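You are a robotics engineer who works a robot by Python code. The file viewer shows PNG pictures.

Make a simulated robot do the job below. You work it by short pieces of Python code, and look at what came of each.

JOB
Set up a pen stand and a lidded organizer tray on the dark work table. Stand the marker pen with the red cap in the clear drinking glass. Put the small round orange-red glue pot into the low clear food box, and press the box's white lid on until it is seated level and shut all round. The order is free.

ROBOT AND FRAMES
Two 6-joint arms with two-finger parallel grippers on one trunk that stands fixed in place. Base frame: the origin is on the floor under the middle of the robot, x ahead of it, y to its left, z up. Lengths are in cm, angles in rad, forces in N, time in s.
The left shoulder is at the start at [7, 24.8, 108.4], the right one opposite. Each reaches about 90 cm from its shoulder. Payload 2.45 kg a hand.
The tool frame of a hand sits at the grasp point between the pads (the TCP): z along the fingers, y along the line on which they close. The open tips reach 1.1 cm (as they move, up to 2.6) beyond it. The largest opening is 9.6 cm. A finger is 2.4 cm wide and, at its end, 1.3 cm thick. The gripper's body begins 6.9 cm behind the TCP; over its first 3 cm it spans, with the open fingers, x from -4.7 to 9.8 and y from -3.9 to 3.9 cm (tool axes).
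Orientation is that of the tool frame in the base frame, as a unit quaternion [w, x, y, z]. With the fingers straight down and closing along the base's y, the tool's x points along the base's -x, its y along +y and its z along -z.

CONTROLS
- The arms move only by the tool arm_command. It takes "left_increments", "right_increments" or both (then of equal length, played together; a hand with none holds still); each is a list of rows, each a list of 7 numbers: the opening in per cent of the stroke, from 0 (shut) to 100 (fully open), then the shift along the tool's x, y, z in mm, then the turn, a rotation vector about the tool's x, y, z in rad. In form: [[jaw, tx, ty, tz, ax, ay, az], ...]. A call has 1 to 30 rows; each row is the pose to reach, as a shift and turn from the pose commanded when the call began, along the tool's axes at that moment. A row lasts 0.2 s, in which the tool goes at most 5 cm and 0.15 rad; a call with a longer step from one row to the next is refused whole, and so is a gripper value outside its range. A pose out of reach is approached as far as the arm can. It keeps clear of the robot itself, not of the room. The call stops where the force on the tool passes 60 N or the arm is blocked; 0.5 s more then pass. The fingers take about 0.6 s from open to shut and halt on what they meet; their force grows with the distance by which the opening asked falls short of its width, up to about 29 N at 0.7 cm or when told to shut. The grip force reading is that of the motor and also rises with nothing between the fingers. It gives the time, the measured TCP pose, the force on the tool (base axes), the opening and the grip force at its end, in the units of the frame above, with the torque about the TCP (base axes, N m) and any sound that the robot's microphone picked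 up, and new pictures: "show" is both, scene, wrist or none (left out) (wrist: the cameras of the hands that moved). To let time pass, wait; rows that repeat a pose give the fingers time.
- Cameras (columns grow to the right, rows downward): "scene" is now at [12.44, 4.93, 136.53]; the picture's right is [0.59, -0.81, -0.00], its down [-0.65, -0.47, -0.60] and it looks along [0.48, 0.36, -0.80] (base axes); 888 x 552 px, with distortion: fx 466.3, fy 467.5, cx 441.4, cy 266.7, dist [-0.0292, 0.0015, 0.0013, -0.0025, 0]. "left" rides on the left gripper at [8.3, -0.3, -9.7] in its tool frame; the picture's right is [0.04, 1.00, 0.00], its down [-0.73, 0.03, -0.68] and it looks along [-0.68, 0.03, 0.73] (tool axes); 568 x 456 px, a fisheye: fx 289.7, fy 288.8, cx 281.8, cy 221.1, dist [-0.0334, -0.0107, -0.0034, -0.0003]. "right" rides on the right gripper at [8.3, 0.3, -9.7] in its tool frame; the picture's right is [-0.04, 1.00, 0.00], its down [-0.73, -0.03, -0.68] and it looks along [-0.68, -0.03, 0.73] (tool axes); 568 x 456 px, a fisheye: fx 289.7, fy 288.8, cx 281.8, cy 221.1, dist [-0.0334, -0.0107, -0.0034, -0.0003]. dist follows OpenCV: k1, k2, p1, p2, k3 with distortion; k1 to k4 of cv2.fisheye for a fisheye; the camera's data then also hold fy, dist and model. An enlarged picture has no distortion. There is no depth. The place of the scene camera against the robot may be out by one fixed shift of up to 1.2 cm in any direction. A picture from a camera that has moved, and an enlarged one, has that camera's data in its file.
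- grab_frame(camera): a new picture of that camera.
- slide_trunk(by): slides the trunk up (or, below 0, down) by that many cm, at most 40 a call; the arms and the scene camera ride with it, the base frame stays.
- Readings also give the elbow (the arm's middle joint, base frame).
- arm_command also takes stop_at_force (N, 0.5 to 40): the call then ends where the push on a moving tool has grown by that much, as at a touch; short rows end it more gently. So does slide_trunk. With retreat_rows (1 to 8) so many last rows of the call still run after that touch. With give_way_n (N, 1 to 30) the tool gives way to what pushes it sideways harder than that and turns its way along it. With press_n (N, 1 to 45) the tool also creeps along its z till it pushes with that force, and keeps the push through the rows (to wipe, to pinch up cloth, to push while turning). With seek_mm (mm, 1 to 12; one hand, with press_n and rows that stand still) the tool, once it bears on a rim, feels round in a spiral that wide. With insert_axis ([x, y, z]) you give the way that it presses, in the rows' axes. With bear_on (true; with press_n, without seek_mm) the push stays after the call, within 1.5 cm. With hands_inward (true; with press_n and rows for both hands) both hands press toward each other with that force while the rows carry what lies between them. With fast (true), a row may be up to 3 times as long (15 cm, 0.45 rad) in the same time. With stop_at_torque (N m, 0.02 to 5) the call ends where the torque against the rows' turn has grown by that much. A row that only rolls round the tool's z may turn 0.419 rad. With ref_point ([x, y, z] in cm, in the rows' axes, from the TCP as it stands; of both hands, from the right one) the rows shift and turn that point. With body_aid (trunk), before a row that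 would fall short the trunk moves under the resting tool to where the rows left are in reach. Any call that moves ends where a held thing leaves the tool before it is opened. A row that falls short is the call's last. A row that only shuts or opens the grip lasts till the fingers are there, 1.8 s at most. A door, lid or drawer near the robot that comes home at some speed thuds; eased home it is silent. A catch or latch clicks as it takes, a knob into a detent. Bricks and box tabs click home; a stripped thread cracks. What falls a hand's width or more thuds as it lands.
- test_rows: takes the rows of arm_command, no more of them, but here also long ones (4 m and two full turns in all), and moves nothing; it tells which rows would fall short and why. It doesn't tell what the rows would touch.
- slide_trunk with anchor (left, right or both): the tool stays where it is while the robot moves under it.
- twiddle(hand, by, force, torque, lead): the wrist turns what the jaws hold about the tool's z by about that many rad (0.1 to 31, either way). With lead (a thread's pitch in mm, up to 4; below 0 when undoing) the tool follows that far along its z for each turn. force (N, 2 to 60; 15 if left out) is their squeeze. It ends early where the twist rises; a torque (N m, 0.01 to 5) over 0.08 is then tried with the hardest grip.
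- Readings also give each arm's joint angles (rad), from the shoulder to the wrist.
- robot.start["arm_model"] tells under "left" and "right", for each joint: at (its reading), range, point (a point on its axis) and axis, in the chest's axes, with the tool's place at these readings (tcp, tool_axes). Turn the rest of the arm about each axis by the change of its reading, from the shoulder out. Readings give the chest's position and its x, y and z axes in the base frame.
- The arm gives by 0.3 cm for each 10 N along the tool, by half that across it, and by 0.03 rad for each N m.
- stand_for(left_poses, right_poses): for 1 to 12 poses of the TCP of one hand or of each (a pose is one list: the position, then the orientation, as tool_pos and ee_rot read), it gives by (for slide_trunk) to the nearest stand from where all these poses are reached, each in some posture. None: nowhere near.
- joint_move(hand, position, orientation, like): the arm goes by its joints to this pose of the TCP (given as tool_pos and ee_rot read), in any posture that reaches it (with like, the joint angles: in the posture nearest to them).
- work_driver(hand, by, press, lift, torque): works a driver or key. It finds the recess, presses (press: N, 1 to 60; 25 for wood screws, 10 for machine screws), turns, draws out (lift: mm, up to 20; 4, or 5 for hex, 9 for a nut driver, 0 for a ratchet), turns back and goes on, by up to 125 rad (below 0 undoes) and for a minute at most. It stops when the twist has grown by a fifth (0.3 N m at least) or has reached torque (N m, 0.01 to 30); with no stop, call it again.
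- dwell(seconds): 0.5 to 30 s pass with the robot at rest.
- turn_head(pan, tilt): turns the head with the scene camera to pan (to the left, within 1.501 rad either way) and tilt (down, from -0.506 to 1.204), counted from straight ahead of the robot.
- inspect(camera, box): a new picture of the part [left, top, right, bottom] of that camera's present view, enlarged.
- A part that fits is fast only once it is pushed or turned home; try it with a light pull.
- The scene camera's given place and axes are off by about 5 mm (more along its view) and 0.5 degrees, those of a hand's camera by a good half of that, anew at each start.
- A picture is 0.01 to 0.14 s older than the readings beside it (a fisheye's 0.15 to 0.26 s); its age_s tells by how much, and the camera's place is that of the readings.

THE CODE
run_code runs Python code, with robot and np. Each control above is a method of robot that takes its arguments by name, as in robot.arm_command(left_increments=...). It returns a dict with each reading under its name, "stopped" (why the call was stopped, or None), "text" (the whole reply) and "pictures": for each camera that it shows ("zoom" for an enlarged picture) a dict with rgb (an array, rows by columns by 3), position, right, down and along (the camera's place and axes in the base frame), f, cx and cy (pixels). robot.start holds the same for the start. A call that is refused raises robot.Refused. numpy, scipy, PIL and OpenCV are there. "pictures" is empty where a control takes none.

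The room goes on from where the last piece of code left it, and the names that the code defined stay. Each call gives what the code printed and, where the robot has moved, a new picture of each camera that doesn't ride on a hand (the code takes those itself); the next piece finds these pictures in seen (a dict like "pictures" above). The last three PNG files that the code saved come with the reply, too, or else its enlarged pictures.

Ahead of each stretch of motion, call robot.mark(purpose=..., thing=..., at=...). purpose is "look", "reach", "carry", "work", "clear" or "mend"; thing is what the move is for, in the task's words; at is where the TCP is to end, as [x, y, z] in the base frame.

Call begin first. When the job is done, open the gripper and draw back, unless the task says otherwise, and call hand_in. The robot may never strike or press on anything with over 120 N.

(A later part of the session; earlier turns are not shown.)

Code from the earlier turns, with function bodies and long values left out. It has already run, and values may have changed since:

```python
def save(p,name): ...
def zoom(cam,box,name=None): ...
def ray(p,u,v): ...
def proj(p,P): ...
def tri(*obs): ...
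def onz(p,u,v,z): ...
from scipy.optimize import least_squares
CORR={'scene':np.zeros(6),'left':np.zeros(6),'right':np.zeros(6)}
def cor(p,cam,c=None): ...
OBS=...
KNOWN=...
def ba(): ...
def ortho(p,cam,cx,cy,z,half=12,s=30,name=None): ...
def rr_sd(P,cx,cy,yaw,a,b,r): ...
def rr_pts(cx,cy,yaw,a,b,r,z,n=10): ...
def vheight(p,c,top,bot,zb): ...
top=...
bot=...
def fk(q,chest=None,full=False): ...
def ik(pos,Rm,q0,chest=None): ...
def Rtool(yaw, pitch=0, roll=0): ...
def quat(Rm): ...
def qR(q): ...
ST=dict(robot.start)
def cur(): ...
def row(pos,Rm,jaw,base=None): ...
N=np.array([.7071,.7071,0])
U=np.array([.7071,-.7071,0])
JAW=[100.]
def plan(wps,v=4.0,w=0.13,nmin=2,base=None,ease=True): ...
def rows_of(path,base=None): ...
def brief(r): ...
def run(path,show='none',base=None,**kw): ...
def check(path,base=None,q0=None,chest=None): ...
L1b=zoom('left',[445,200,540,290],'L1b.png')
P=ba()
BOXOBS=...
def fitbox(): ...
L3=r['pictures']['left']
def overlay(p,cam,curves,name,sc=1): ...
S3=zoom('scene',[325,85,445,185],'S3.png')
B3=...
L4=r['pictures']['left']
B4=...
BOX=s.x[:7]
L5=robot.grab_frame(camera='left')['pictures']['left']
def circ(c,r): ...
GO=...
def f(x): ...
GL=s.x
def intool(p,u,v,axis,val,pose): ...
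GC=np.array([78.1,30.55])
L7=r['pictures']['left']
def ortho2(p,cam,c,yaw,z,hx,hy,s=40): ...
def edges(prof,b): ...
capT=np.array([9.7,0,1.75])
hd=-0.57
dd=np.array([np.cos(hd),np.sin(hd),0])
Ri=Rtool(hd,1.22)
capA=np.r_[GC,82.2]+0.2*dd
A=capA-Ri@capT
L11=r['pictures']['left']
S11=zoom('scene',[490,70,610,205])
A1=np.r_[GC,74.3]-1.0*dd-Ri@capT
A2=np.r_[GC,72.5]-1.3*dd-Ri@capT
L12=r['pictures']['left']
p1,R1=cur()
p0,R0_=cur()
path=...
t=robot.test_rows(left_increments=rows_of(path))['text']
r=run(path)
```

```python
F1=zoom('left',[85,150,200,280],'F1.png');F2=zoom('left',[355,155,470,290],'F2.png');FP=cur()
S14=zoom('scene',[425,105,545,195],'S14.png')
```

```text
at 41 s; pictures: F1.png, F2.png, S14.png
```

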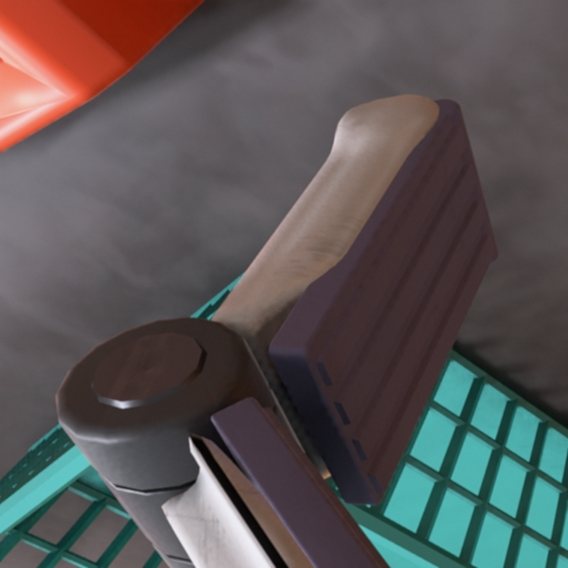

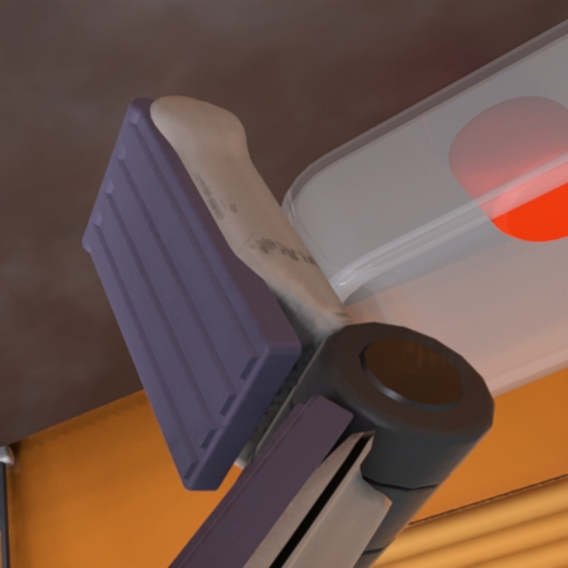

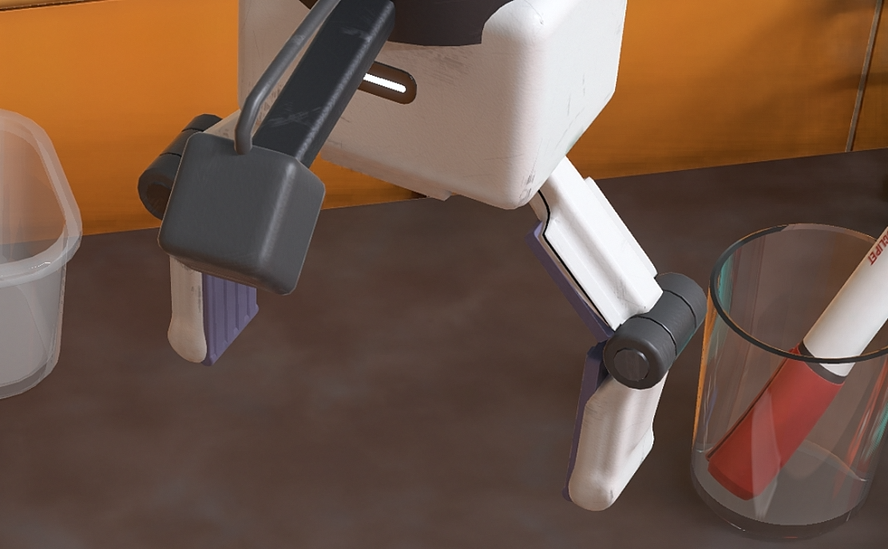

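```python
pads=[(F1,458,101,1,-1,1),(F1,498,257,-1,-1,1),(F1,309,355,1,-1,0),(F1,379,504,-1,-1,0),(F2,132,99,1,1,1),(F2,82,245,-1,1,1),(F2,268,349,1,1,0),(F2,186,489,-1,1,0)]
for p,u,v,sx,sy,t in pads: print(intool(p,u,v,1,4.82*sy,FP))
print('cam in tool',FP[1].T@(F1['position']-FP[0]),FP[1].T@F1['along'])
def padres(c,w,zb,zt,yy):
    r=[]
    for p,u,v,sx,sy,t in pads:
        X=FP[0]+FP[1]@np.array([sx*w,sy*yy,zt if t else zb]);o,d_=ray(cor(p,'left',c),u,v);e=X-o;r+=list((e-d_*(d_@e))/0.04)
    return r+[(zt-1.1)/0.05,(yy-4.82)/0.03]
s=least_squares(lambda x:np.r_[padres(x[:6],*x[6:]),x[:3]/.3,x[3:6]/.005],np.r_[np.zeros(6),1.1,-2.9,1.1,4.82]);print(s.x.round(4),s.cost)
print(CORR['left'])
```

```text
[ 1.72 -4.82  0.81]
[-0.68 -4.82  0.79]
[ 1.79 -4.82 -3.51]
[-0.37 -4.82 -3.5 ]
[1.38 4.82 1.38]
[-1.11  4.82  1.35]
[ 1.54  4.82 -3.2 ]
[-0.77  4.82 -3.18]
cam in tool [ 8.33164293 -0.25637094 -9.79      ] [-0.67806649  0.0279523   0.7345    ]
[ 4.7900e-02  3.2100e-01  5.2540e-01  4.5000e-03  8.0000e-04 -7.0000e-04
  1.1758e+00 -3.1992e+00  1.0953e+00  4.8295e+00] 12.62533732708194
[-0.02835706 -0.00893704  0.18921755 -0.00185023 -0.0009151  -0.00441937]
at 41 s; pictures: none, as the robot has not moved
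```

```python
OBS['clip']+=[('left',L3,66.5,143.5),('left',L5,438.5,222),('left',L7,441.5,111.5),('left',L4,29,200)]
KN=[('scene',S14,212,365,FP[0]+FP[1]@[1.15,4.8,1.1]),('scene',S14,258,316,FP[0]+FP[1]@[-1.15,4.8,1.1]),('scene',S14,563,496,FP[0]+FP[1]@[1.15,-4.8,1.1])]+KNOWN
names=list(OBS);cams=list(CORR)
def rays(p,c,pts,C):
    q=cor(p,c,C);pts=np.array(pts,float)
    D=((pts[:,0]-q['cx'])/q['f'])[:,None]*q['right']+((pts[:,1]-q['cy'])/q['f'])[:,None]*q['down']+q['along']
    return q['position'],D/np.linalg.norm(D,axis=1)[:,None]
def hit(p,c,pts,z,C=None):
    o,D=rays(p,c,pts,CORR[c] if C is None else C);t=(z-o[2])/D[:,2];return o+D*t[:,None],np.abs(D[:,2]),t
def res(x):
    C={c:x[6*i:6*i+6] for i,c in enumerate(cams)};r=[]
    bx=x[18:26];gl=x[26:30];pd=x[30:34]
    for i,n in enumerate(names):
        X=x[34+3*i:37+3*i]
        for c,p,u,v in OBS[n]:
            o,d_=ray(cor(p,c,C[c]),u,v);e=X-o;r+=list((e-d_*(d_@e))/(0.1+0.002*np.linalg.norm(e)))
        if n in('ring','tail','cap'): r.append((X[2]-72.9)/0.12)
    for c,p,u,v,X in KN:
        o,d_=ray(cor(p,c,C[c]),u,v);e=np.array(X)-o;r+=list((e-d_*(d_@e))/0.2)
    for p,c,pts,dz in BOXOBS+B3+B4:
        H,w,t=hit(p,c,pts,bx[6]-(bx[7] if dz<-.2 else 0),C[c]);r+=list(rr_sd(H,*bx[:6])*w/(0.1+0.004*t))
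    for p,pts in GO:
        H,w,t=hit(p,'left',pts,gl[2],C['left']);r+=list((np.linalg.norm(H[:,:2]-gl[:2],axis=1)-gl[3])*w/(0.1+0.003*t))
    r+=padres(C['left'],*pd)
    r+=list(C['scene'][:3]/0.8)+list(C['scene'][3:]/0.008)
    for c in('left','right'): r+=list(C[c][:3]/[.3,.3,.5])+list(C[c][3:]/0.005)
    return np.array(r)
x0=np.concatenate([CORR[c] for c in cams]+[BOX,[0.4],GL,[1.17,-3.2,1.1,4.82]]+[P[n] for n in names])
s=least_squares(res,x0,loss='soft_l1')
for i,c in enumerate(cams): CORR[c]=s.x[6*i:6*i+6];print(c,CORR[c].round(4))
print('box',s.x[18:26].round(3),'glass',s.x[26:30].round(2),s.x[30:34].round(2),s.cost)
BOX=s.x[18:25];P={n:s.x[34+3*i:37+3*i] for i,n in enumerate(names)};print({n:P[n].round(2) for n in P},P['groove']@N,P['clip']@N)
for zb in(72.0,72.6):
    def f(x):
        return [rr_sd(onz(cor(p,'scene'),u,v,x[6]),*x[:6]) for p,u,v in top]+[rr_sd(onz(cor(p,'scene'),u,v,zb),*x[:6]) for p,u,v in bot]
    s2=least_squares(f,[35,34,-0.78,8.5,4.8,2.5,73.3]);print(zb,s2.x.round(3),np.abs(s2.fun).max().round(2))
LID=s2.x
for p,u,v in[(F1,56,400),(F2,494,410),(F1,148,370),(F2,412,372)]: print(intool(p,u,v,0,1.45,FP))
for p,u,v,sx,sy,t in pads: print(intool(p,u,v,1,4.82*sy,FP))
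```

```text
scene [-4.969e-01  6.475e-01 -6.101e-01 -3.000e-04 -8.000e-03  7.500e-03]
left [5.760e-02 2.904e-01 5.010e-01 2.100e-03 3.000e-04 1.300e-03]
right [ 0.1008  0.0684 -0.1663 -0.0003  0.0022  0.0024]
box [65.486 59.562 -0.68   7.995  4.383  2.483 77.901  0.459] glass [78.4  30.72 79.49  3.28] [ 1.18 -3.2   1.1   4.83] 19.72684691948988
{'pot': array([62.35, 28.7 , 75.28]), 'cap': array([60.77, 44.03, 72.93]), 'tail': array([72.46, 37.12, 72.85]), 'ring': array([64.95, 41.62, 72.89]), 'grim': array([78.2 , 30.63, 79.68]), 'bask': array([73.35, 15.2 , 81.09]), 'clip': array([85.26, 48.22, 71.78]), 'groove': array([65.87, 69.07, 80.27])} 95.41797124357063 94.38514064221546
72.0 [35.804 34.183 -0.788  8.558  4.913  2.789 73.553] 0.05
72.6 [35.58  33.914 -0.788  8.478  4.867  2.763 74.138] 0.05
[ 1.45 -6.48 -4.07]
[ 1.45  6.4  -4.15]
[ 1.45 -5.92 -3.71]
[ 1.45  5.89 -3.73]
[ 1.17 -4.82  1.19]
[-1.28 -4.82  1.15]
[ 1.25 -4.82 -3.28]
[-0.95 -4.82 -3.28]
[1.16 4.82 1.13]
[-1.29  4.82  1.13]
[ 1.26  4.82 -3.31]
[-1.    4.82 -3.27]
at 41 s; pictures: none, as the robot has not moved
```

```python
ul=np.array([np.cos(LID[2]),np.sin(LID[2]),0]);yl=LID[2]+np.pi
Gl=np.r_[LID[:2],73.4]+7.7*ul
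pre=np.r_[LID[:2],75.6]+13*ul
ch=np.array(ST['chest position'])-[0,0,14];p0,R0_=cur()
base=(p0-[0,0,14],R0_)
path=plan([(pre,Rtool(yl),100)],base=base)
q=check(path+[(Gl,Rtool(yl),100),(Gl+[0,0,5],Rtool(yl),100)],chest=ch)
robot.mark(purpose='reach',thing='white lid',at=list(Gl))
r=robot.slide_trunk(by=-14);ST.update(r);brief(r)
path=plan([(pre,Rtool(yl),100)],w=0.14)
t=robot.test_rows(left_increments=rows_of(path))['text'];print(len(path),t)
assert t.startswith('every')
r=run(path,show='wrist');L15=r['pictures']['left']
overlay(L15,'left',[rr_pts(*LID),rr_pts(*LID[:6],72.6)],'L15o.png',2)
```

```text
[57.8 32.9 75.9] [ 2.35  0.21  0.    1.64 -0.22 -0.72  0.15] 0.0
[57.3 32.5 75.9] [ 2.36  0.2   0.    1.66 -0.22 -0.7   0.25] 0.0
[56.6 32.1 75.8] [ 2.38  0.2   0.    1.7  -0.22 -0.68  0.38] 0.0
[55.8 31.6 75.8] [ 2.39  0.19  0.    1.73 -0.22 -0.66  0.52] 0.0
[55.1 31.1 75.8] [ 2.4   0.18  0.    1.76 -0.22 -0.64  0.66] 0.0
[54.3 30.7 75.8] [ 2.42  0.17  0.    1.8  -0.22 -0.62  0.79] 0.0
[53.6 30.2 75.8] [ 2.43  0.16  0.    1.83 -0.22 -0.6   0.92] 0.0
[52.9 29.8 75.8] [ 2.44  0.15  0.    1.86 -0.21 -0.58  1.06] 0.0
[52.1 29.3 75.8] [ 2.45  0.14  0.    1.89 -0.21 -0.57  1.19] 0.0
[51.4 28.8 75.7] [ 2.46  0.13  0.    1.92 -0.2  -0.55  1.32] 0.0
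[50.6 28.4 75.7] [ 2.47  0.12  0.    1.95 -0.19 -0.53  1.44] 0.0
[49.9 27.9 75.7] [ 2.49  0.11  0.    1.98 -0.17 -0.51  1.57] 0.0
[49.1 27.4 75.7] [ 2.5   0.09  0.    2.01 -0.16 -0.49  1.69] 0.0
[48.4 27.  75.7] [ 2.51  0.08  0.    2.04 -0.14 -0.47  1.81] 0.0
[47.7 26.5 75.7] [ 2.52  0.06  0.    2.07 -0.12 -0.45  1.93] 0.0
[46.9 26.  75.6] [ 2.53  0.05  0.    2.09 -0.09 -0.44  2.04] 0.0
[46.2 25.6 75.6] [ 2.54  0.03  0.    2.12 -0.06 -0.42  2.15] 0.0
[45.4 25.1 75.6] [ 2.55  0.01  0.    2.15 -0.02 -0.4   2.25] 0.0
[44.9 24.8 75.6] [ 2.55 -0.01  0.    2.16  0.01 -0.39  2.32] 0.0
[44.7 24.7 75.6] [ 2.56 -0.01  0.    2.17  0.02 -0.39  2.34] 0.0
[41.  28.5 73.4] [ 2.55  0.18  0.    2.3  -0.57 -0.29  2.8 ] 0.0
[41.  28.5 78.4] [ 2.69  0.18  0.    2.28 -0.4  -0.43  2.64] 0.0
{'stopped': None, 'time': 42.9, 'left_tool_pos': [57.89, 32.85, 76.01], 'left_ee_rot': [0.0, -0.051, 0.999, 0.0], 'left_force': [-0.3, -0.5, 0.6], 'left_wrist_torque': [-0.01, 0.0, -0.02], 'left_finger_gap': 9.58, 'left_grasp_force': 0.1, 'left_joint angles': [2.37, 0.213, 0.0, 1.658, -0.234, -0.71, 0.131], 'left_elbow': [34.94, 32.9, 118.55], 'chest position': [0.44, -0.06, 94.31]}
19 every row is in reach
{'stopped': None, 'time': 47.1, 'left_tool_pos': [44.81, 24.62, 75.69], 'left_ee_rot': [-0.001, 0.924, -0.383, -0.002], 'left_force': [-0.2, -0.2, -0.6], 'left_wrist_torque': [0.02, -0.02, 0.01], 'left_finger_gap': 9.58, 'left_grasp_force': 0.1, 'left_joint angles': [2.569, -0.01, 0.0, 2.187, 0.014, -0.382, 2.351], 'left_elbow': [30.02, 24.6, 124.18], "left joints allow a turn about the tool's z of": [5.236, -0.524], 'chest position': [0.44, -0.07, 94.3]}
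  > left joints allow a turn about the tool's z of: [5.236, -0.524]
at 47 s; pictures: scene, L15o.png
```

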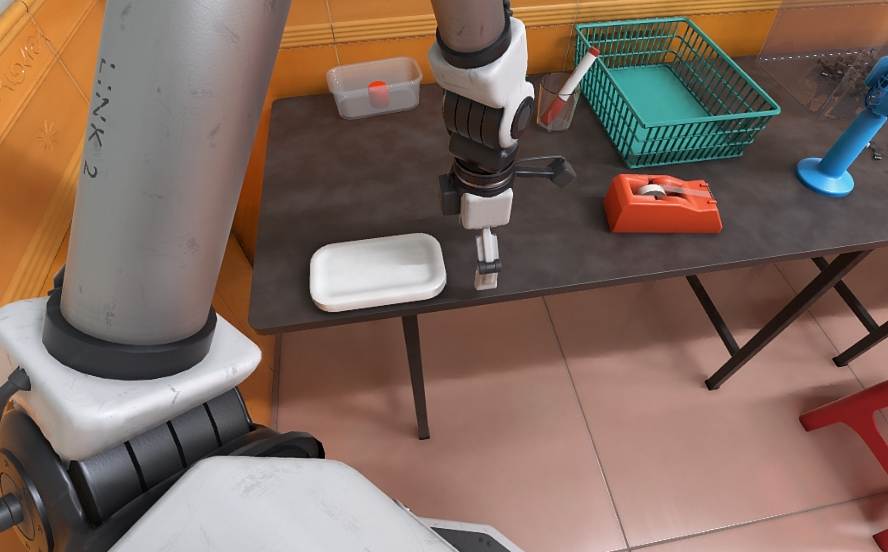

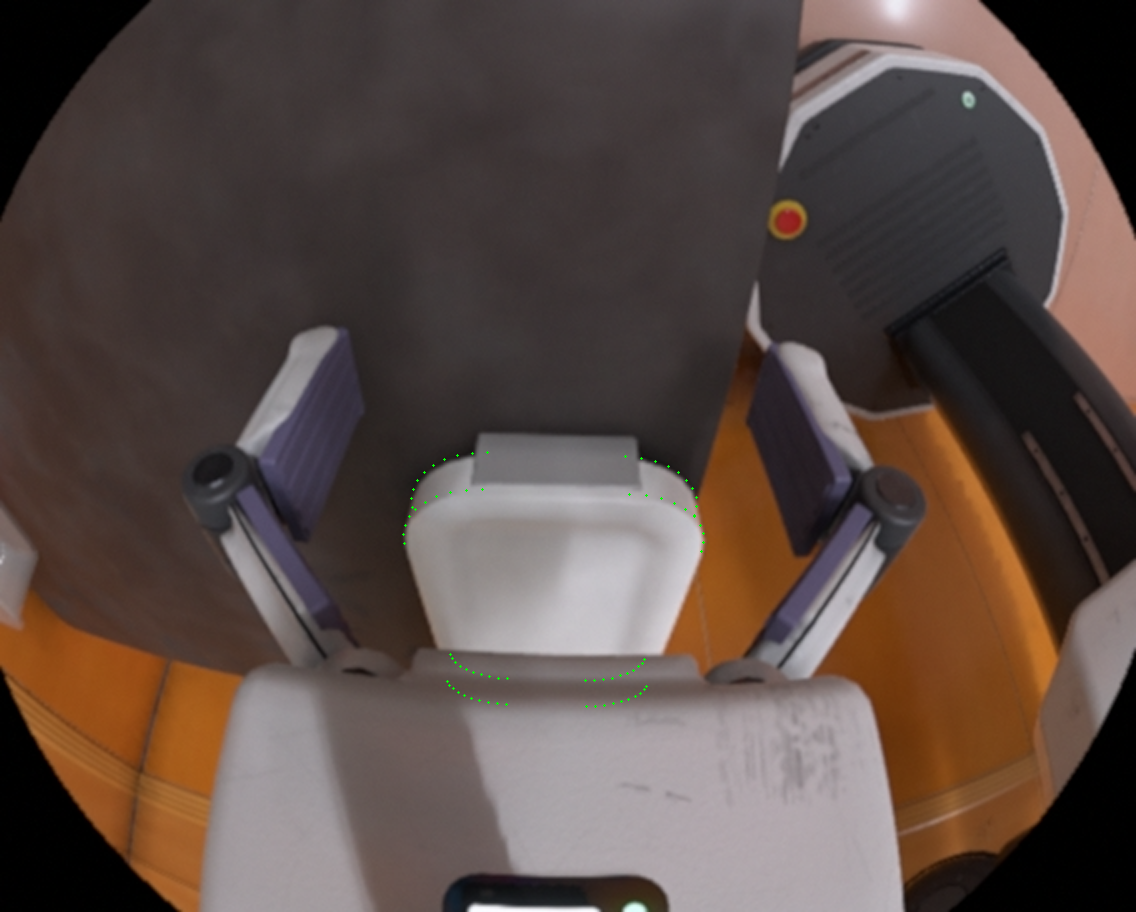

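```python
L15z=zoom('left',[192,195,362,345],'L15z.png');P15=cur()
S15=zoom('scene',[300,220,510,325],'S15.png')
S15b=zoom('scene',[400,228,470,308],'S15b.png')
for z in (L15z,S15,S15b): print({k:v for k,v in z.items() if k in('f','cx','cy','position','along')})
```

```text
{'position': array([50.83, 19.12, 85.36]), 'along': array([-0.5023,  0.4633, -0.7301]), 'f': 867.5, 'cx': 301.1, 'cy': 116.3}
{'position': array([ 12.29,   4.97, 122.51]), 'along': array([ 0.4854,  0.3559, -0.7986]), 'f': 1969.2, 'cx': 597.5, 'cy': 250.2}
{'position': array([ 12.29,   4.97, 122.51]), 'along': array([ 0.4854,  0.3559, -0.7986]), 'f': 3208.3, 'cx': 487.7, 'cy': 265.7}
at 47 s; pictures: L15z.png, S15.png, S15b.png
```

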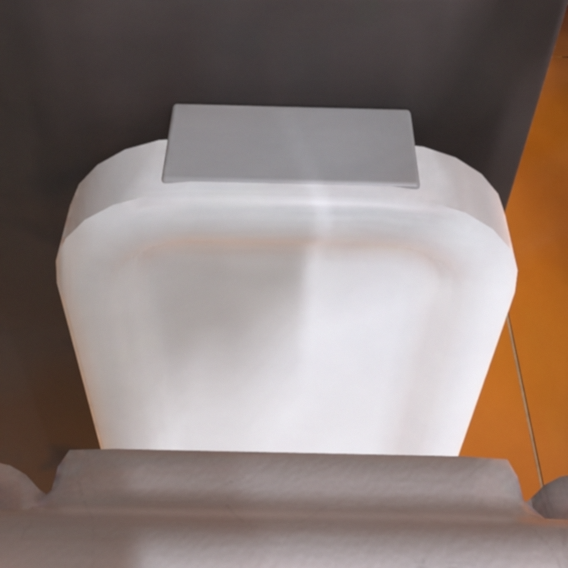

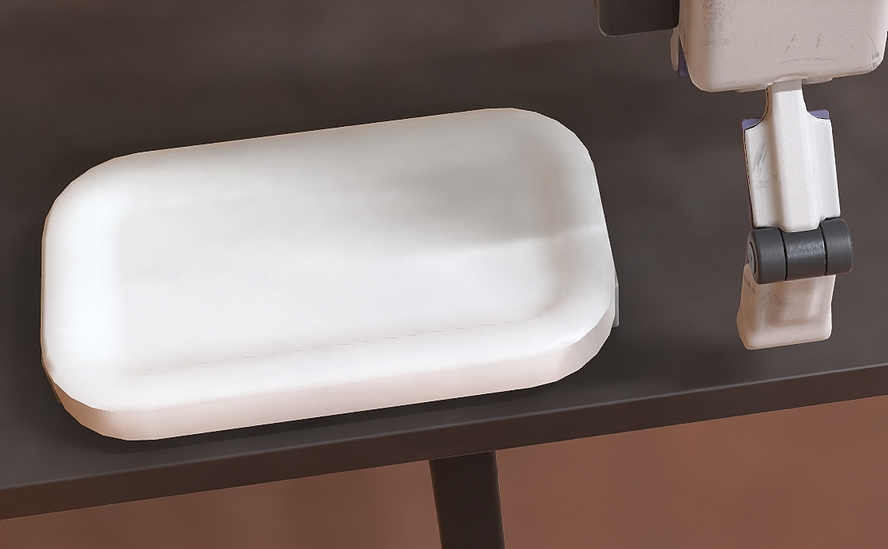

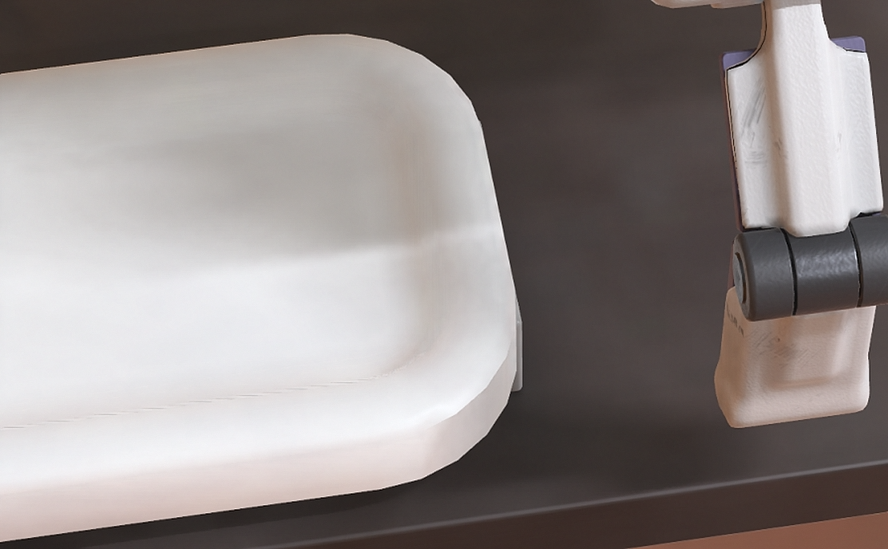

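```python
print('tab',vheight(L15z,'left',(162,179),(174,104),72.0),vheight(L15z,'left',(419,186),(410,110),72.0))
print('skirt',vheight(L15z,'left',(112,205),(127,148),72.6),vheight(L15z,'left',(464,211),(452,156),72.6))
print(tri((cor(L15z,'left'),410,110),(cor(S15b,'scene'),522,389)),tri((cor(L15z,'left'),419,186),(cor(S15b,'scene'),521,321)))
ltop=[(100,449),(57,285),(56,262),(62,241),(83,220),(112,205),(464,211),(492,227),(511,247),(517,271),(514,293),(459,456)]
lbot=[(78,185),(97,165),(127,148),(163,139),(420,145),(452,156),(481,173),(499,194)]
for z in(73.9,74.1):
    H=hit(L15z,'left',ltop,z)[0];print(z);print(((H-P15[0])@P15[1]).round(2)[:,:2].T)
for z in(72.4,72.6):
    H=hit(L15z,'left',lbot,z)[0];print(z);print(((H-P15[0])@P15[1]).round(2)[:,:2].T)
stop=[(135,153),(300,131),(487,109),(513,108),(536,113),(557,123),(577,138),(590,157),(113,159),(92,168),(72,182),(56,199),(46,218),(43,345),(50,376),(66,393),(88,406),(112,412),(556,351),(580,339),(598,322),(611,302)]
sbot=[(130,440),(158,439),(350,413),(535,386),(558,380),(581,369),(598,353),(104,435),(80,422)]
def f(x): return np.r_[rr_sd(hit(L15z,'left',ltop,x[6])[0],*x[:6]),rr_sd(hit(L15z,'left',lbot,x[7])[0],*x[:6]),rr_sd(hit(S15,'scene',stop,x[6])[0]+[x[8],x[9],0],*x[:6]),rr_sd(hit(S15,'scene',sbot,x[7])[0]+[x[8],x[9],0],*x[:6])]
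s=least_squares(f,np.r_[LID,72.6,0,0]);print(s.x.round(3),np.abs(s.fun).max());LID=s.x[:7];LIDB=s.x[7]
```

```text
tab (array([43.37, 29.47, 72.  ]), array([43.37, 29.47, 74.09])) (array([39.95, 26.01, 72.  ]), array([39.96, 26.04, 74.11]))
skirt (array([43.53, 30.64, 72.6 ]), array([43.58, 30.67, 74.16])) (array([38.8 , 25.87, 72.6 ]), array([38.78, 25.84, 74.11]))
(array([39.88, 26.05, 71.91]), [0.01, 0.01]) (array([39.9 , 26.07, 74.05]), [0.0, 0.0])
73.9
[[-15.71  -8.13  -7.31  -6.61  -5.92  -5.44  -5.35  -5.81  -6.44  -7.24
   -8.03 -15.74]
 [ -4.91  -4.95  -4.85  -4.62  -4.1   -3.48   3.47   4.12   4.64   4.93
    5.03   5.09]]
74.1
[[-15.3   -7.85  -7.05  -6.35  -5.68  -5.21  -5.12  -5.58  -6.19  -6.98
   -7.75 -15.33]
 [ -4.83  -4.87  -4.77  -4.55  -4.04  -3.42   3.41   4.04   4.55   4.84
    4.94   5.  ]]
72.4
[[-6.54 -5.89 -5.35 -5.06 -5.02 -5.32 -5.81 -6.47]
 [-4.57 -4.08 -3.39 -2.62  2.71  3.42  4.13  4.65]]
72.6
[[-6.32 -5.68 -5.15 -4.86 -4.82 -5.12 -5.6  -6.25]
 [-4.5  -4.02 -3.34 -2.59  2.66  3.36  4.06  4.57]]
[35.358 34.01  -0.787  8.533  4.912  2.963 74.09  72.589 -0.352  0.   ] 0.06241917239428574
at 47 s; pictures: none, as the robot has not moved
```

```python
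p0,R0_=cur();yl=LID[2]+np.pi;Rl=Rtool(yl);ul=np.array([np.cos(LID[2]),np.sin(LID[2]),0])
c=np.r_[LID[:2],73.5]
e=LID[3]-3.0+0.776+1.2   # pad edge at first corner vertex
print(e,(c+e*ul-p0)@R0_)
a1=c+(e+1.0)*ul;a2=c+(e-0.25)*ul
path=plan([(c+(e+2.6)*ul+[0,0,0.3],Rl,100),(a1,Rl,100)],v=1.6)
path+=plan([(a2,Rl,100)],v=0.35,base=(a1,Rl),ease=False)
t=robot.test_rows(left_increments=rows_of(path))['text'];print(len(path),t)
assert t.startswith('every')
r=run(path,show='wrist');L16=r['pictures']['left'];P16=cur()
L16z=zoom('left',[150,110,400,330],'L16z.png')
S16=zoom('scene',[300,220,510,325],'S16.png')
```

```text
7.508976867923807 [-5.80484225  0.05828873  2.21589278]
10 every row is in reach
{'stopped': None, 'time': 50.2, 'left_tool_pos': [40.53, 29.12, 73.37], 'left_ee_rot': [0.002, 0.922, -0.387, 0.001], 'left_force': [-0.8, 0.6, 0.5], 'left_wrist_torque': [0.03, -0.01, -0.02], 'left_finger_gap': 9.58, 'left_grasp_force': 0.1, 'left_joint angles': [2.564, 0.234, 0.0, 2.327, -0.723, -0.29, 2.918], 'left_elbow': [29.49, 33.59, 123.59], "left joints allow a turn about the tool's z of": [5.934, 0.0], 'chest position': [0.42, -0.07, 94.3]}
  > left joints allow a turn about the tool's z of: [5.934, 0.0]
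at 50 s; pictures: scene, L16z.png, S16.png
```

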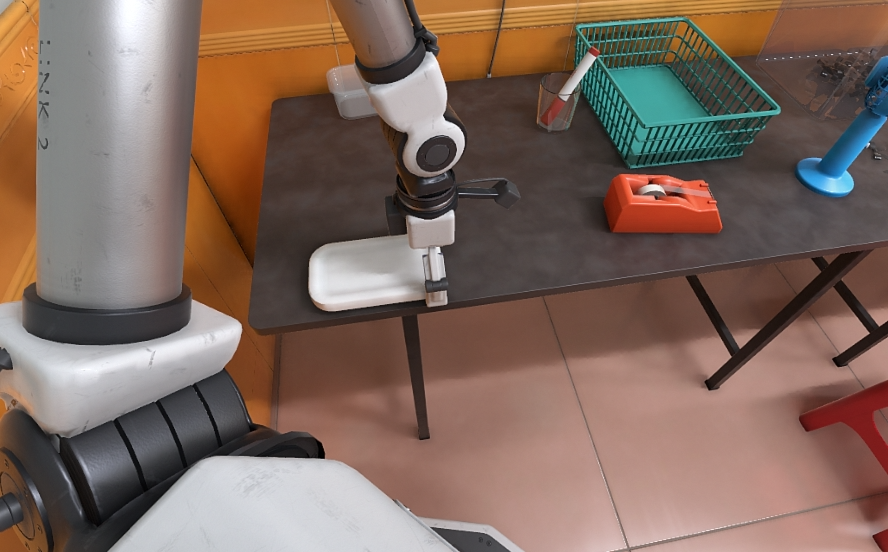

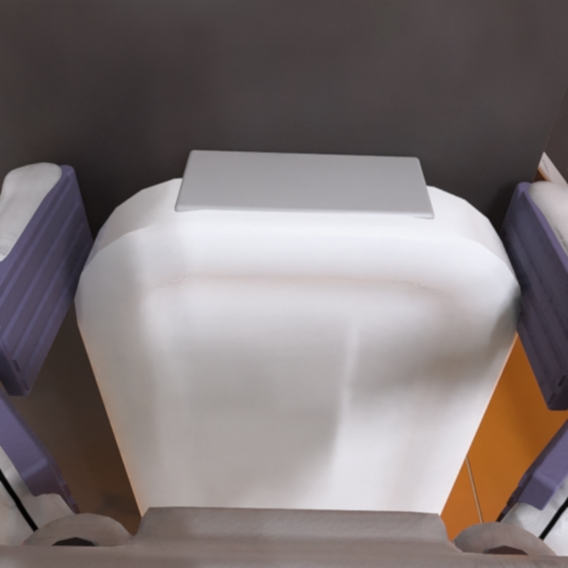

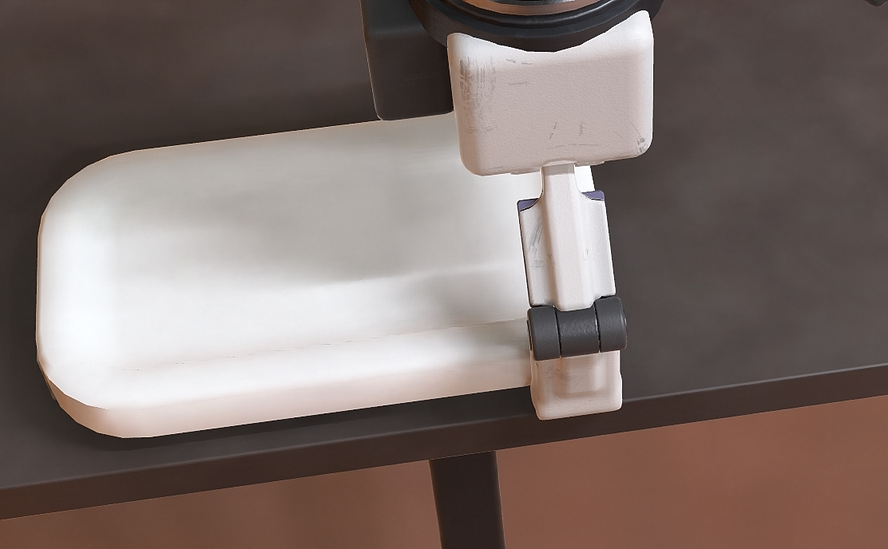

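```python
def hold(jaw,n=1,**kw):
    r=robot.arm_command(left_increments=[[jaw,0,0,0,0,0,0]]*n,**kw);ST.update(r);JAW[0]=jaw;brief(r);return r
r=hold(95)
L17z=zoom('left',[150,110,400,330],'L17z.png')
S17=zoom('scene',[300,220,510,325],'S17.png')
```

```text
{'stopped': None, 'time': 50.9, 'left_tool_pos': [40.5, 29.13, 73.32], 'left_ee_rot': [0.002, 0.923, -0.386, 0.001], 'left_force': [-0.5, 0.3, 0.5], 'left_mean force': [-0.22, 0.14, 0.24], 'left_wrist_torque': [0.02, -0.04, -0.02], 'left_finger_gap': 9.16, 'left_grasp_force': 0.3, 'left_joint angles': [2.562, 0.234, 0.0, 2.327, -0.723, -0.29, 2.92], 'left_elbow': [29.49, 33.59, 123.59], "left joints allow a turn about the tool's z of": [5.934, 0.0], 'chest position': [0.42, -0.07, 94.3]}
  > left joints allow a turn about the tool's z of: [5.934, 0.0]
at 51 s; pictures: scene, L17z.png, S17.png
```

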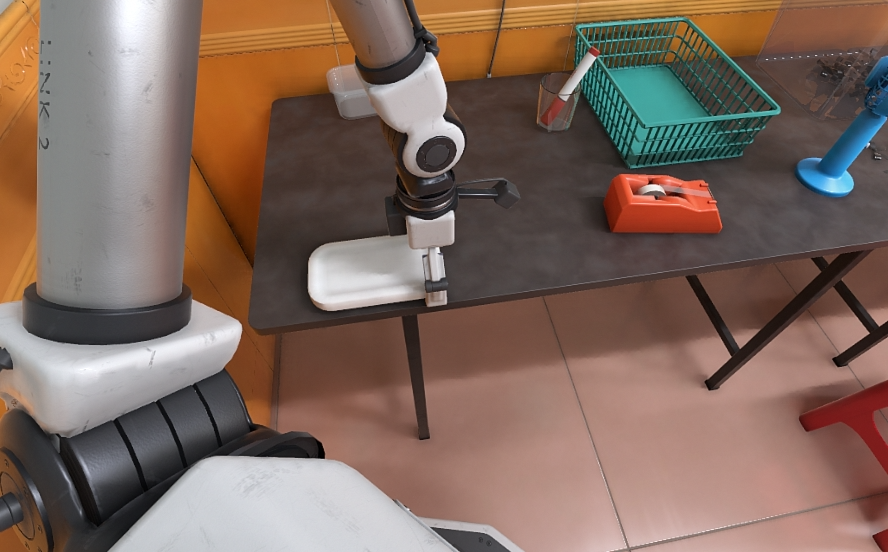

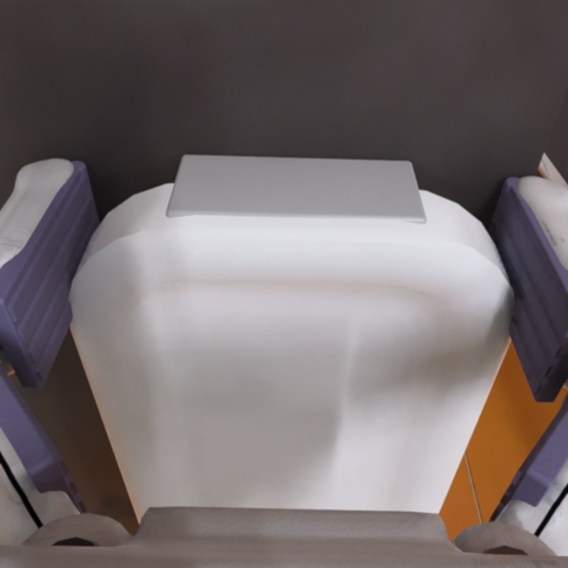

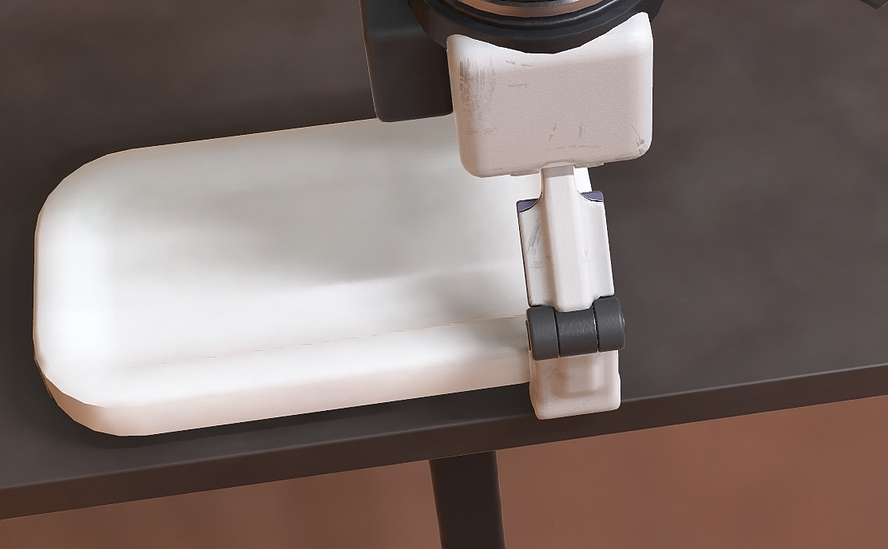

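```python
P17=cur()
for p,PP,tab,side,pad in((L16z,P16,[(175,211),(433,218)],[(76,322),(142,513),(517,335),(442,512)],[(93,243),(500,240)]),(L17z,P17,[(167,217),(426,223)],[(72,330),(140,513),(510,340),(441,512)],[(100,222),(491,232)])):
    print(((hit(p,'left',tab,74.07)[0]-PP[0])@PP[1]).round(2).tolist(),((hit(p,'left',side,74.09)[0]-PP[0])@PP[1]).round(2).tolist())
A=zoom('left',[130,150,230,280],'A.png');B=zoom('left',[325,150,425,280],'B.png')
```

```text
[[1.41, -2.45, -0.7], [1.42, 2.38, -0.69]] [[-1.62, -4.94, -0.74], [-10.54, -4.81, -0.77], [-1.71, 4.91, -0.71], [-10.19, 4.95, -0.74]]
[[1.36, -2.53, -0.75], [1.4, 2.3, -0.74]] [[-1.76, -4.99, -0.79], [-10.36, -4.79, -0.82], [-1.75, 4.8, -0.76], [-9.99, 4.91, -0.79]]
at 51 s; pictures: A.png, B.png
```

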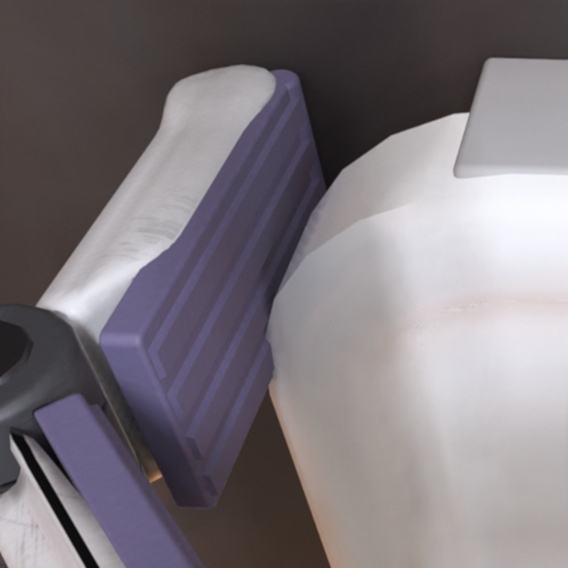

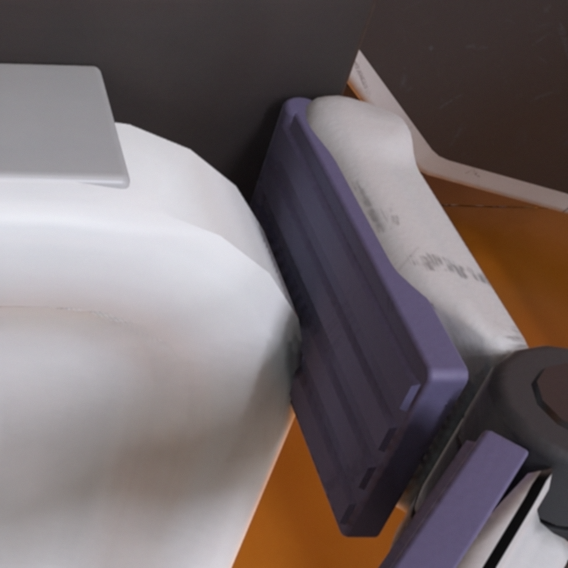

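```python
r=hold(90)
L18z=zoom('left',[150,110,400,330],'L18z.png');P18=cur()
S18=zoom('scene',[300,220,510,325],'S18.png')
```

```text
{'stopped': None, 'time': 51.5, 'left_tool_pos': [40.69, 29.15, 73.5], 'left_ee_rot': [0.0, 0.922, -0.386, 0.001], 'left_force': [0.6, 1.2, 4.0], 'left_mean force': [0.74, 1.29, 2.75], 'left_wrist_torque': [0.12, -0.08, 0.01], 'left_finger_gap': 8.72, 'left_grasp_force': 2.7, 'left_joint angles': [2.566, 0.234, 0.0, 2.325, -0.723, -0.295, 2.918], 'left_elbow': [29.69, 33.55, 123.59], "left joints allow a turn about the tool's z of": [5.934, 0.0], 'chest position': [0.41, -0.07, 94.31]}
  > left joints allow a turn about the tool's z of: [5.934, 0.0]
at 51 s; pictures: scene, L18z.png, S18.png
```

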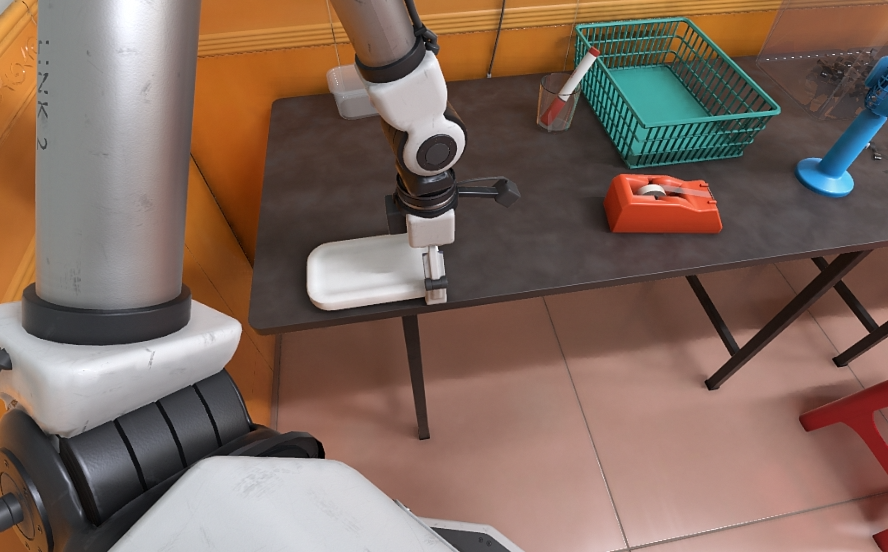

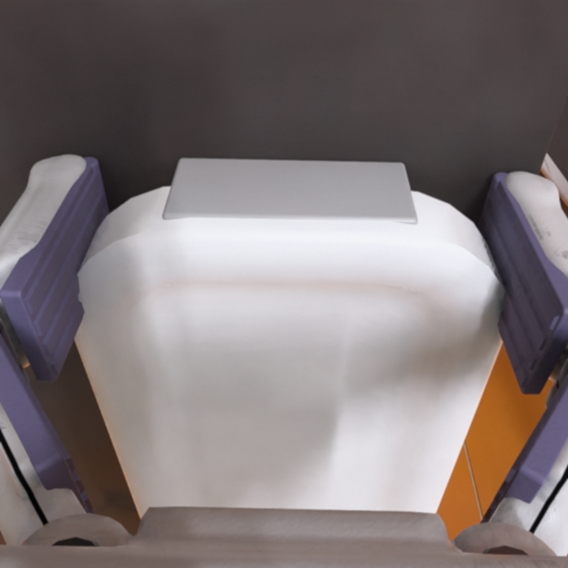

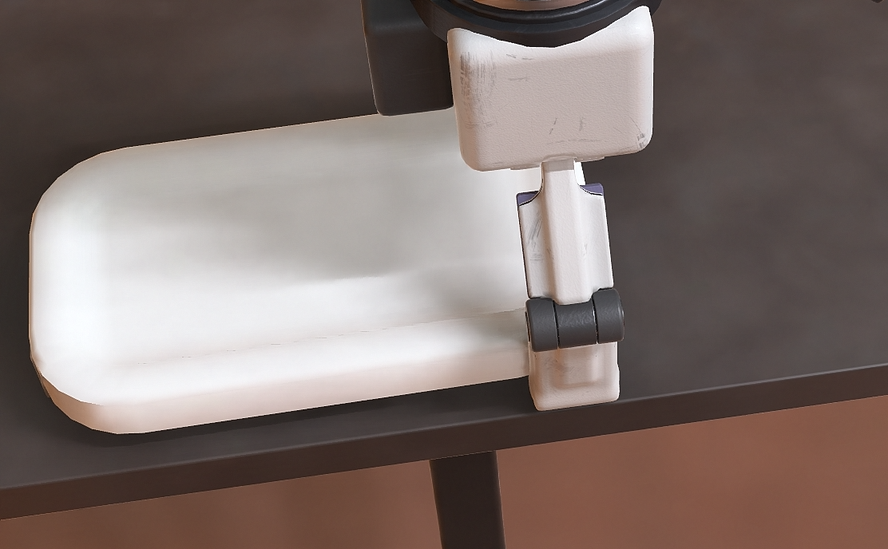

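```python
def rel(rows,**kw):
    r=robot.arm_command(left_increments=rows,**kw);ST.update(r);JAW[0]=rows[-1][0];brief(r);return r
r=rel([[90,0,0,-4,0,0,0],[83,0,0,-7,0,0,0],[83,0,0,-7,0,0,0]])
L19z=zoom('left',[150,110,400,330],'L19z.png');P19=cur()
S19=zoom('scene',[300,220,510,325],'S19.png')
```

```text
{'stopped': None, 'time': 52.2, 'left_tool_pos': [40.37, 29.07, 73.98], 'left_ee_rot': [0.001, 0.922, -0.387, 0.001], 'left_force': [-0.1, 0.0, -0.1], 'left_wrist_torque': [0.0, -0.01, -0.04], 'left_finger_gap': 7.96, 'left_grasp_force': 0.1, 'left_joint angles': [2.585, 0.232, 0.0, 2.327, -0.689, -0.309, 2.889], 'left_elbow': [29.12, 33.63, 123.48], "left joints allow a turn about the tool's z of": [5.76, 0.0], 'chest position': [0.42, -0.06, 94.3]}
  > left joints allow a turn about the tool's z of: [5.76, 0.0]
at 52 s; pictures: scene, L19z.png, S19.png
```

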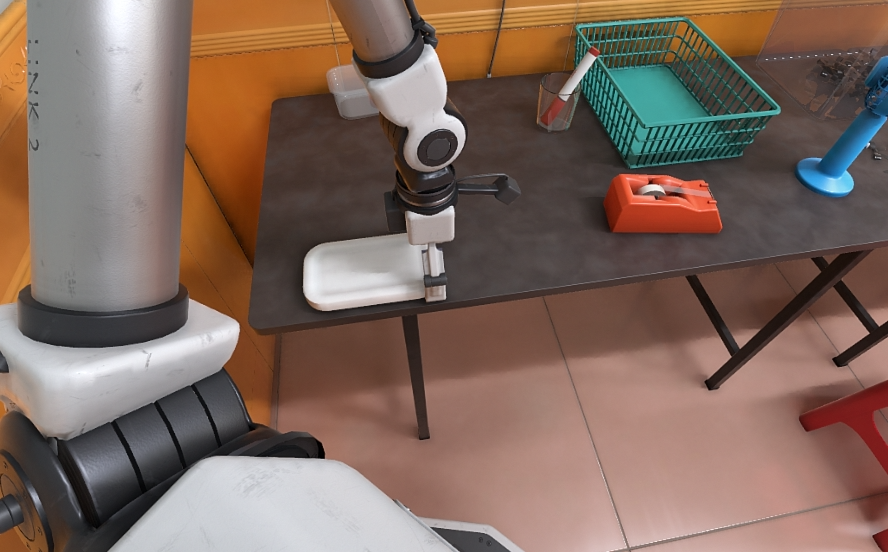

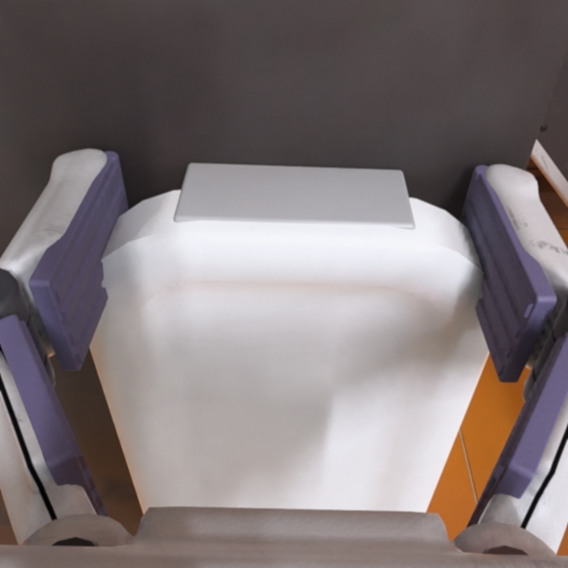

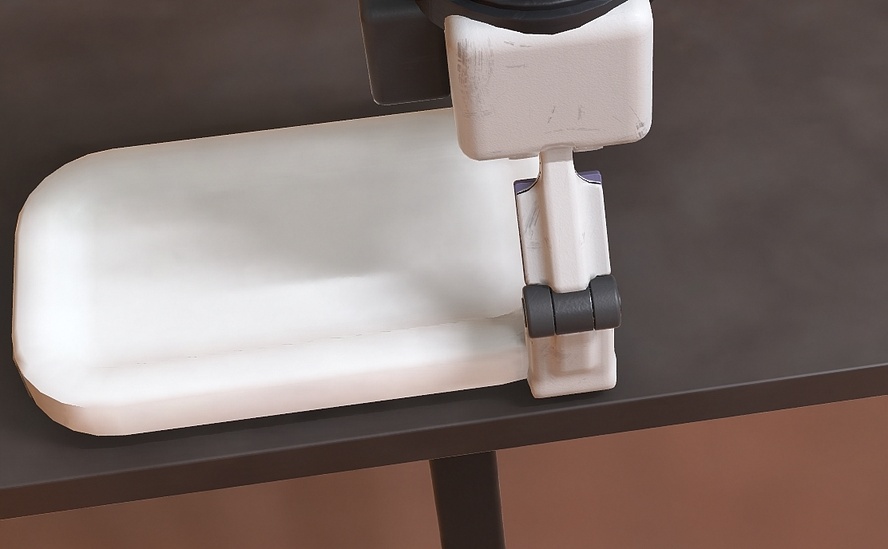

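```python
def fitlid(L,tab,side,S,stop,sbot,x0):
    def f(x):
        g=np.r_[x[:3],LID[3:6]];c,s_=np.cos(x[2]),np.sin(x[2]);r=[]
        if tab:
            H=hit(L,'left',tab,74.07)[0][:,:2]-x[:2];r+=list(H@[c,s_]-(LID[3]+TABO))+[2*(H@[-s_,c]).mean()]
        return np.r_[r,rr_sd(hit(L,'left',side,74.09)[0],*g),0.5*rr_sd(hit(S,'scene',stop,74.09)[0]+[-.352,0,0],*g),0.5*rr_sd(hit(S,'scene',sbot,72.59)[0]+[-.352,0,0],*g)]
    s=least_squares(f,x0);print(s.x.round(3),s.fun.round(2));return s.x
H=hit(L15z,'left',[(162,181),(419,188)],74.07)[0][:,:2]-LID[:2];TABO=(H@ul[:2]).mean()-LID[3];print(TABO)
LP=fitlid(L19z,[(174,221),(414,228)],[(93,360),(143,513),(487,358),(428,511)],S19,[(120,148),(300,126),(96,154),(68,164),(45,179),(28,197),(18,218),(14,345),(20,372),(36,390),(58,402),(84,408)],[(100,436),(128,436),(300,413),(490,387),(75,431),(52,418)],LID[:3])
e1=np.array([np.cos(LP[2]),np.sin(LP[2]),0]);e2=np.array([np.sin(LP[2]),-np.cos(LP[2]),0]);c=np.r_[LP[:2],0]
for sy in(1,-1):
    X=P19[0]+P19[1]@[-1.2,sy*3.98,0]-c;print('pad edge in lid',X@e1,X@e2,X@e1+abs(X@e2))
# wall relief
print('moulding',tri((cor(S3,'scene'),228,75),(cor(L1b,'left'),497,520)))
for uv in[(423,433),(440,445),(462,478),(497,515),(508,540),(527,567)]:
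    o,d_=ray(cor(L1b,'left'),*uv);X=o+d_*((P['groove']@U-o@U)/(d_@U));print((X@N).round(2),X[2].round(2))
```

```text
0.2585549600276593
[34.922 34.839 -0.789] [-0.02 -0.04 -0.    0.09  0.08  0.05  0.05  0.   -0.01 -0.04 -0.03 -0.02
 -0.01 -0.02 -0.04  0.    0.   -0.   -0.01 -0.    0.02  0.03  0.03 -0.01
 -0.03]
pad edge in lid 6.707806830992525 4.173413733252204 10.881220564244728
pad edge in lid 6.756576644738208 -3.7864323042996118 10.54300894903782
moulding (array([65.56, 68.57, 83.63]), [0.01, 0.01])
95.46 80.24
95.05 80.85
95.22 82.05
94.91 83.45
95.31 84.21
95.39 85.08
at 52 s; pictures: none, as the robot has not moved
```

```python
th_=np.pi/8;gap=8.95
yc=gap*np.cos(th_)-4.9;xc=10.7-yc;xb=xc-(yc+4.9)*np.tan(th_)
xp=np.cos(th_)*e1-np.sin(th_)*e2
G2=c+(xc+xb)/2*e1+(yc-4.9)/2*e2+1.2*xp;G2[2]=73.8
y2=np.arctan2(xp[1],xp[0]);R2=Rtool(y2);print(G2,y2)
p0,R0_=cur();y0=np.arctan2(-R0_[1,0],-R0_[0,0])
n=13;k=np.arange(n)+.5;sp=np.minimum(1,np.minimum(k,n-k)/2.2);tt=np.cumsum(sp)/sp.sum()
path=[(p0+[0.1,-0.1,1.2],R0_,100),(p0+[0.1,-0.1,2.6],R0_,100)]
for t in tt: path.append((np.r_[p0[:2]*(1-t)+G2[:2]*t,77.0-0.6*t**3],Rtool(y0*(1-t)+y2*t),100))
t=robot.test_rows(left_increments=rows_of(path))['text'];print(len(path),t);check(path[::3]+[(G2,R2,100)])
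assert t.startswith('every')
robot.mark(purpose='mend',thing='white lid',at=list(G2))
r=run(path,fast=True,show='wrist');L20=r['pictures']['left'];P20=cur()
overlay(L20,'left',[rr_pts(*LP,*LID[3:7])],'L20o.png',2)
```

```text
[40.5323596  30.92947694 73.8       ] -0.39598881557548876
15 every row is in reach
[40.5 29.  75.2] [ 2.61  0.23  0.    2.31 -0.61 -0.34  2.81] 0.0
[40.4 29.2 77. ] [ 2.66  0.24  0.    2.31 -0.57 -0.4   2.54] 0.0
[40.4 29.7 77. ] [ 2.66  0.27  0.    2.31 -0.62 -0.41  1.81] 0.0
[40.5 30.3 76.8] [ 2.66  0.29  0.    2.3  -0.67 -0.43  1.08] 0.0
[40.5 30.8 76.5] [ 2.66  0.32  0.    2.3  -0.72 -0.43  0.35] 0.0
[40.5 30.9 73.8] [ 2.58  0.33  0.    2.3  -0.85 -0.37  0.24] 0.0
{'stopped': None, 'time': 55.4, 'left_tool_pos': [40.59, 30.98, 76.45], 'left_ee_rot': [-0.001, 0.196, 0.981, -0.001], 'left_force': [0.2, -0.3, 0.5], 'left_wrist_torque': [-0.02, 0.04, -0.02], 'left_finger_gap': 9.56, 'left_grasp_force': 0.1, 'left_joint angles': [2.665, 0.33, 0.0, 2.311, -0.747, -0.435, 0.15], 'left_elbow': [26.06, 36.98, 124.41], "left joints allow a turn about the tool's z of": [3.142, -2.793], 'chest position': [0.42, -0.05, 94.3]}
  > left joints allow a turn about the tool's z of: [3.142, -2.793]
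at 55 s; pictures: scene, L20o.png
```

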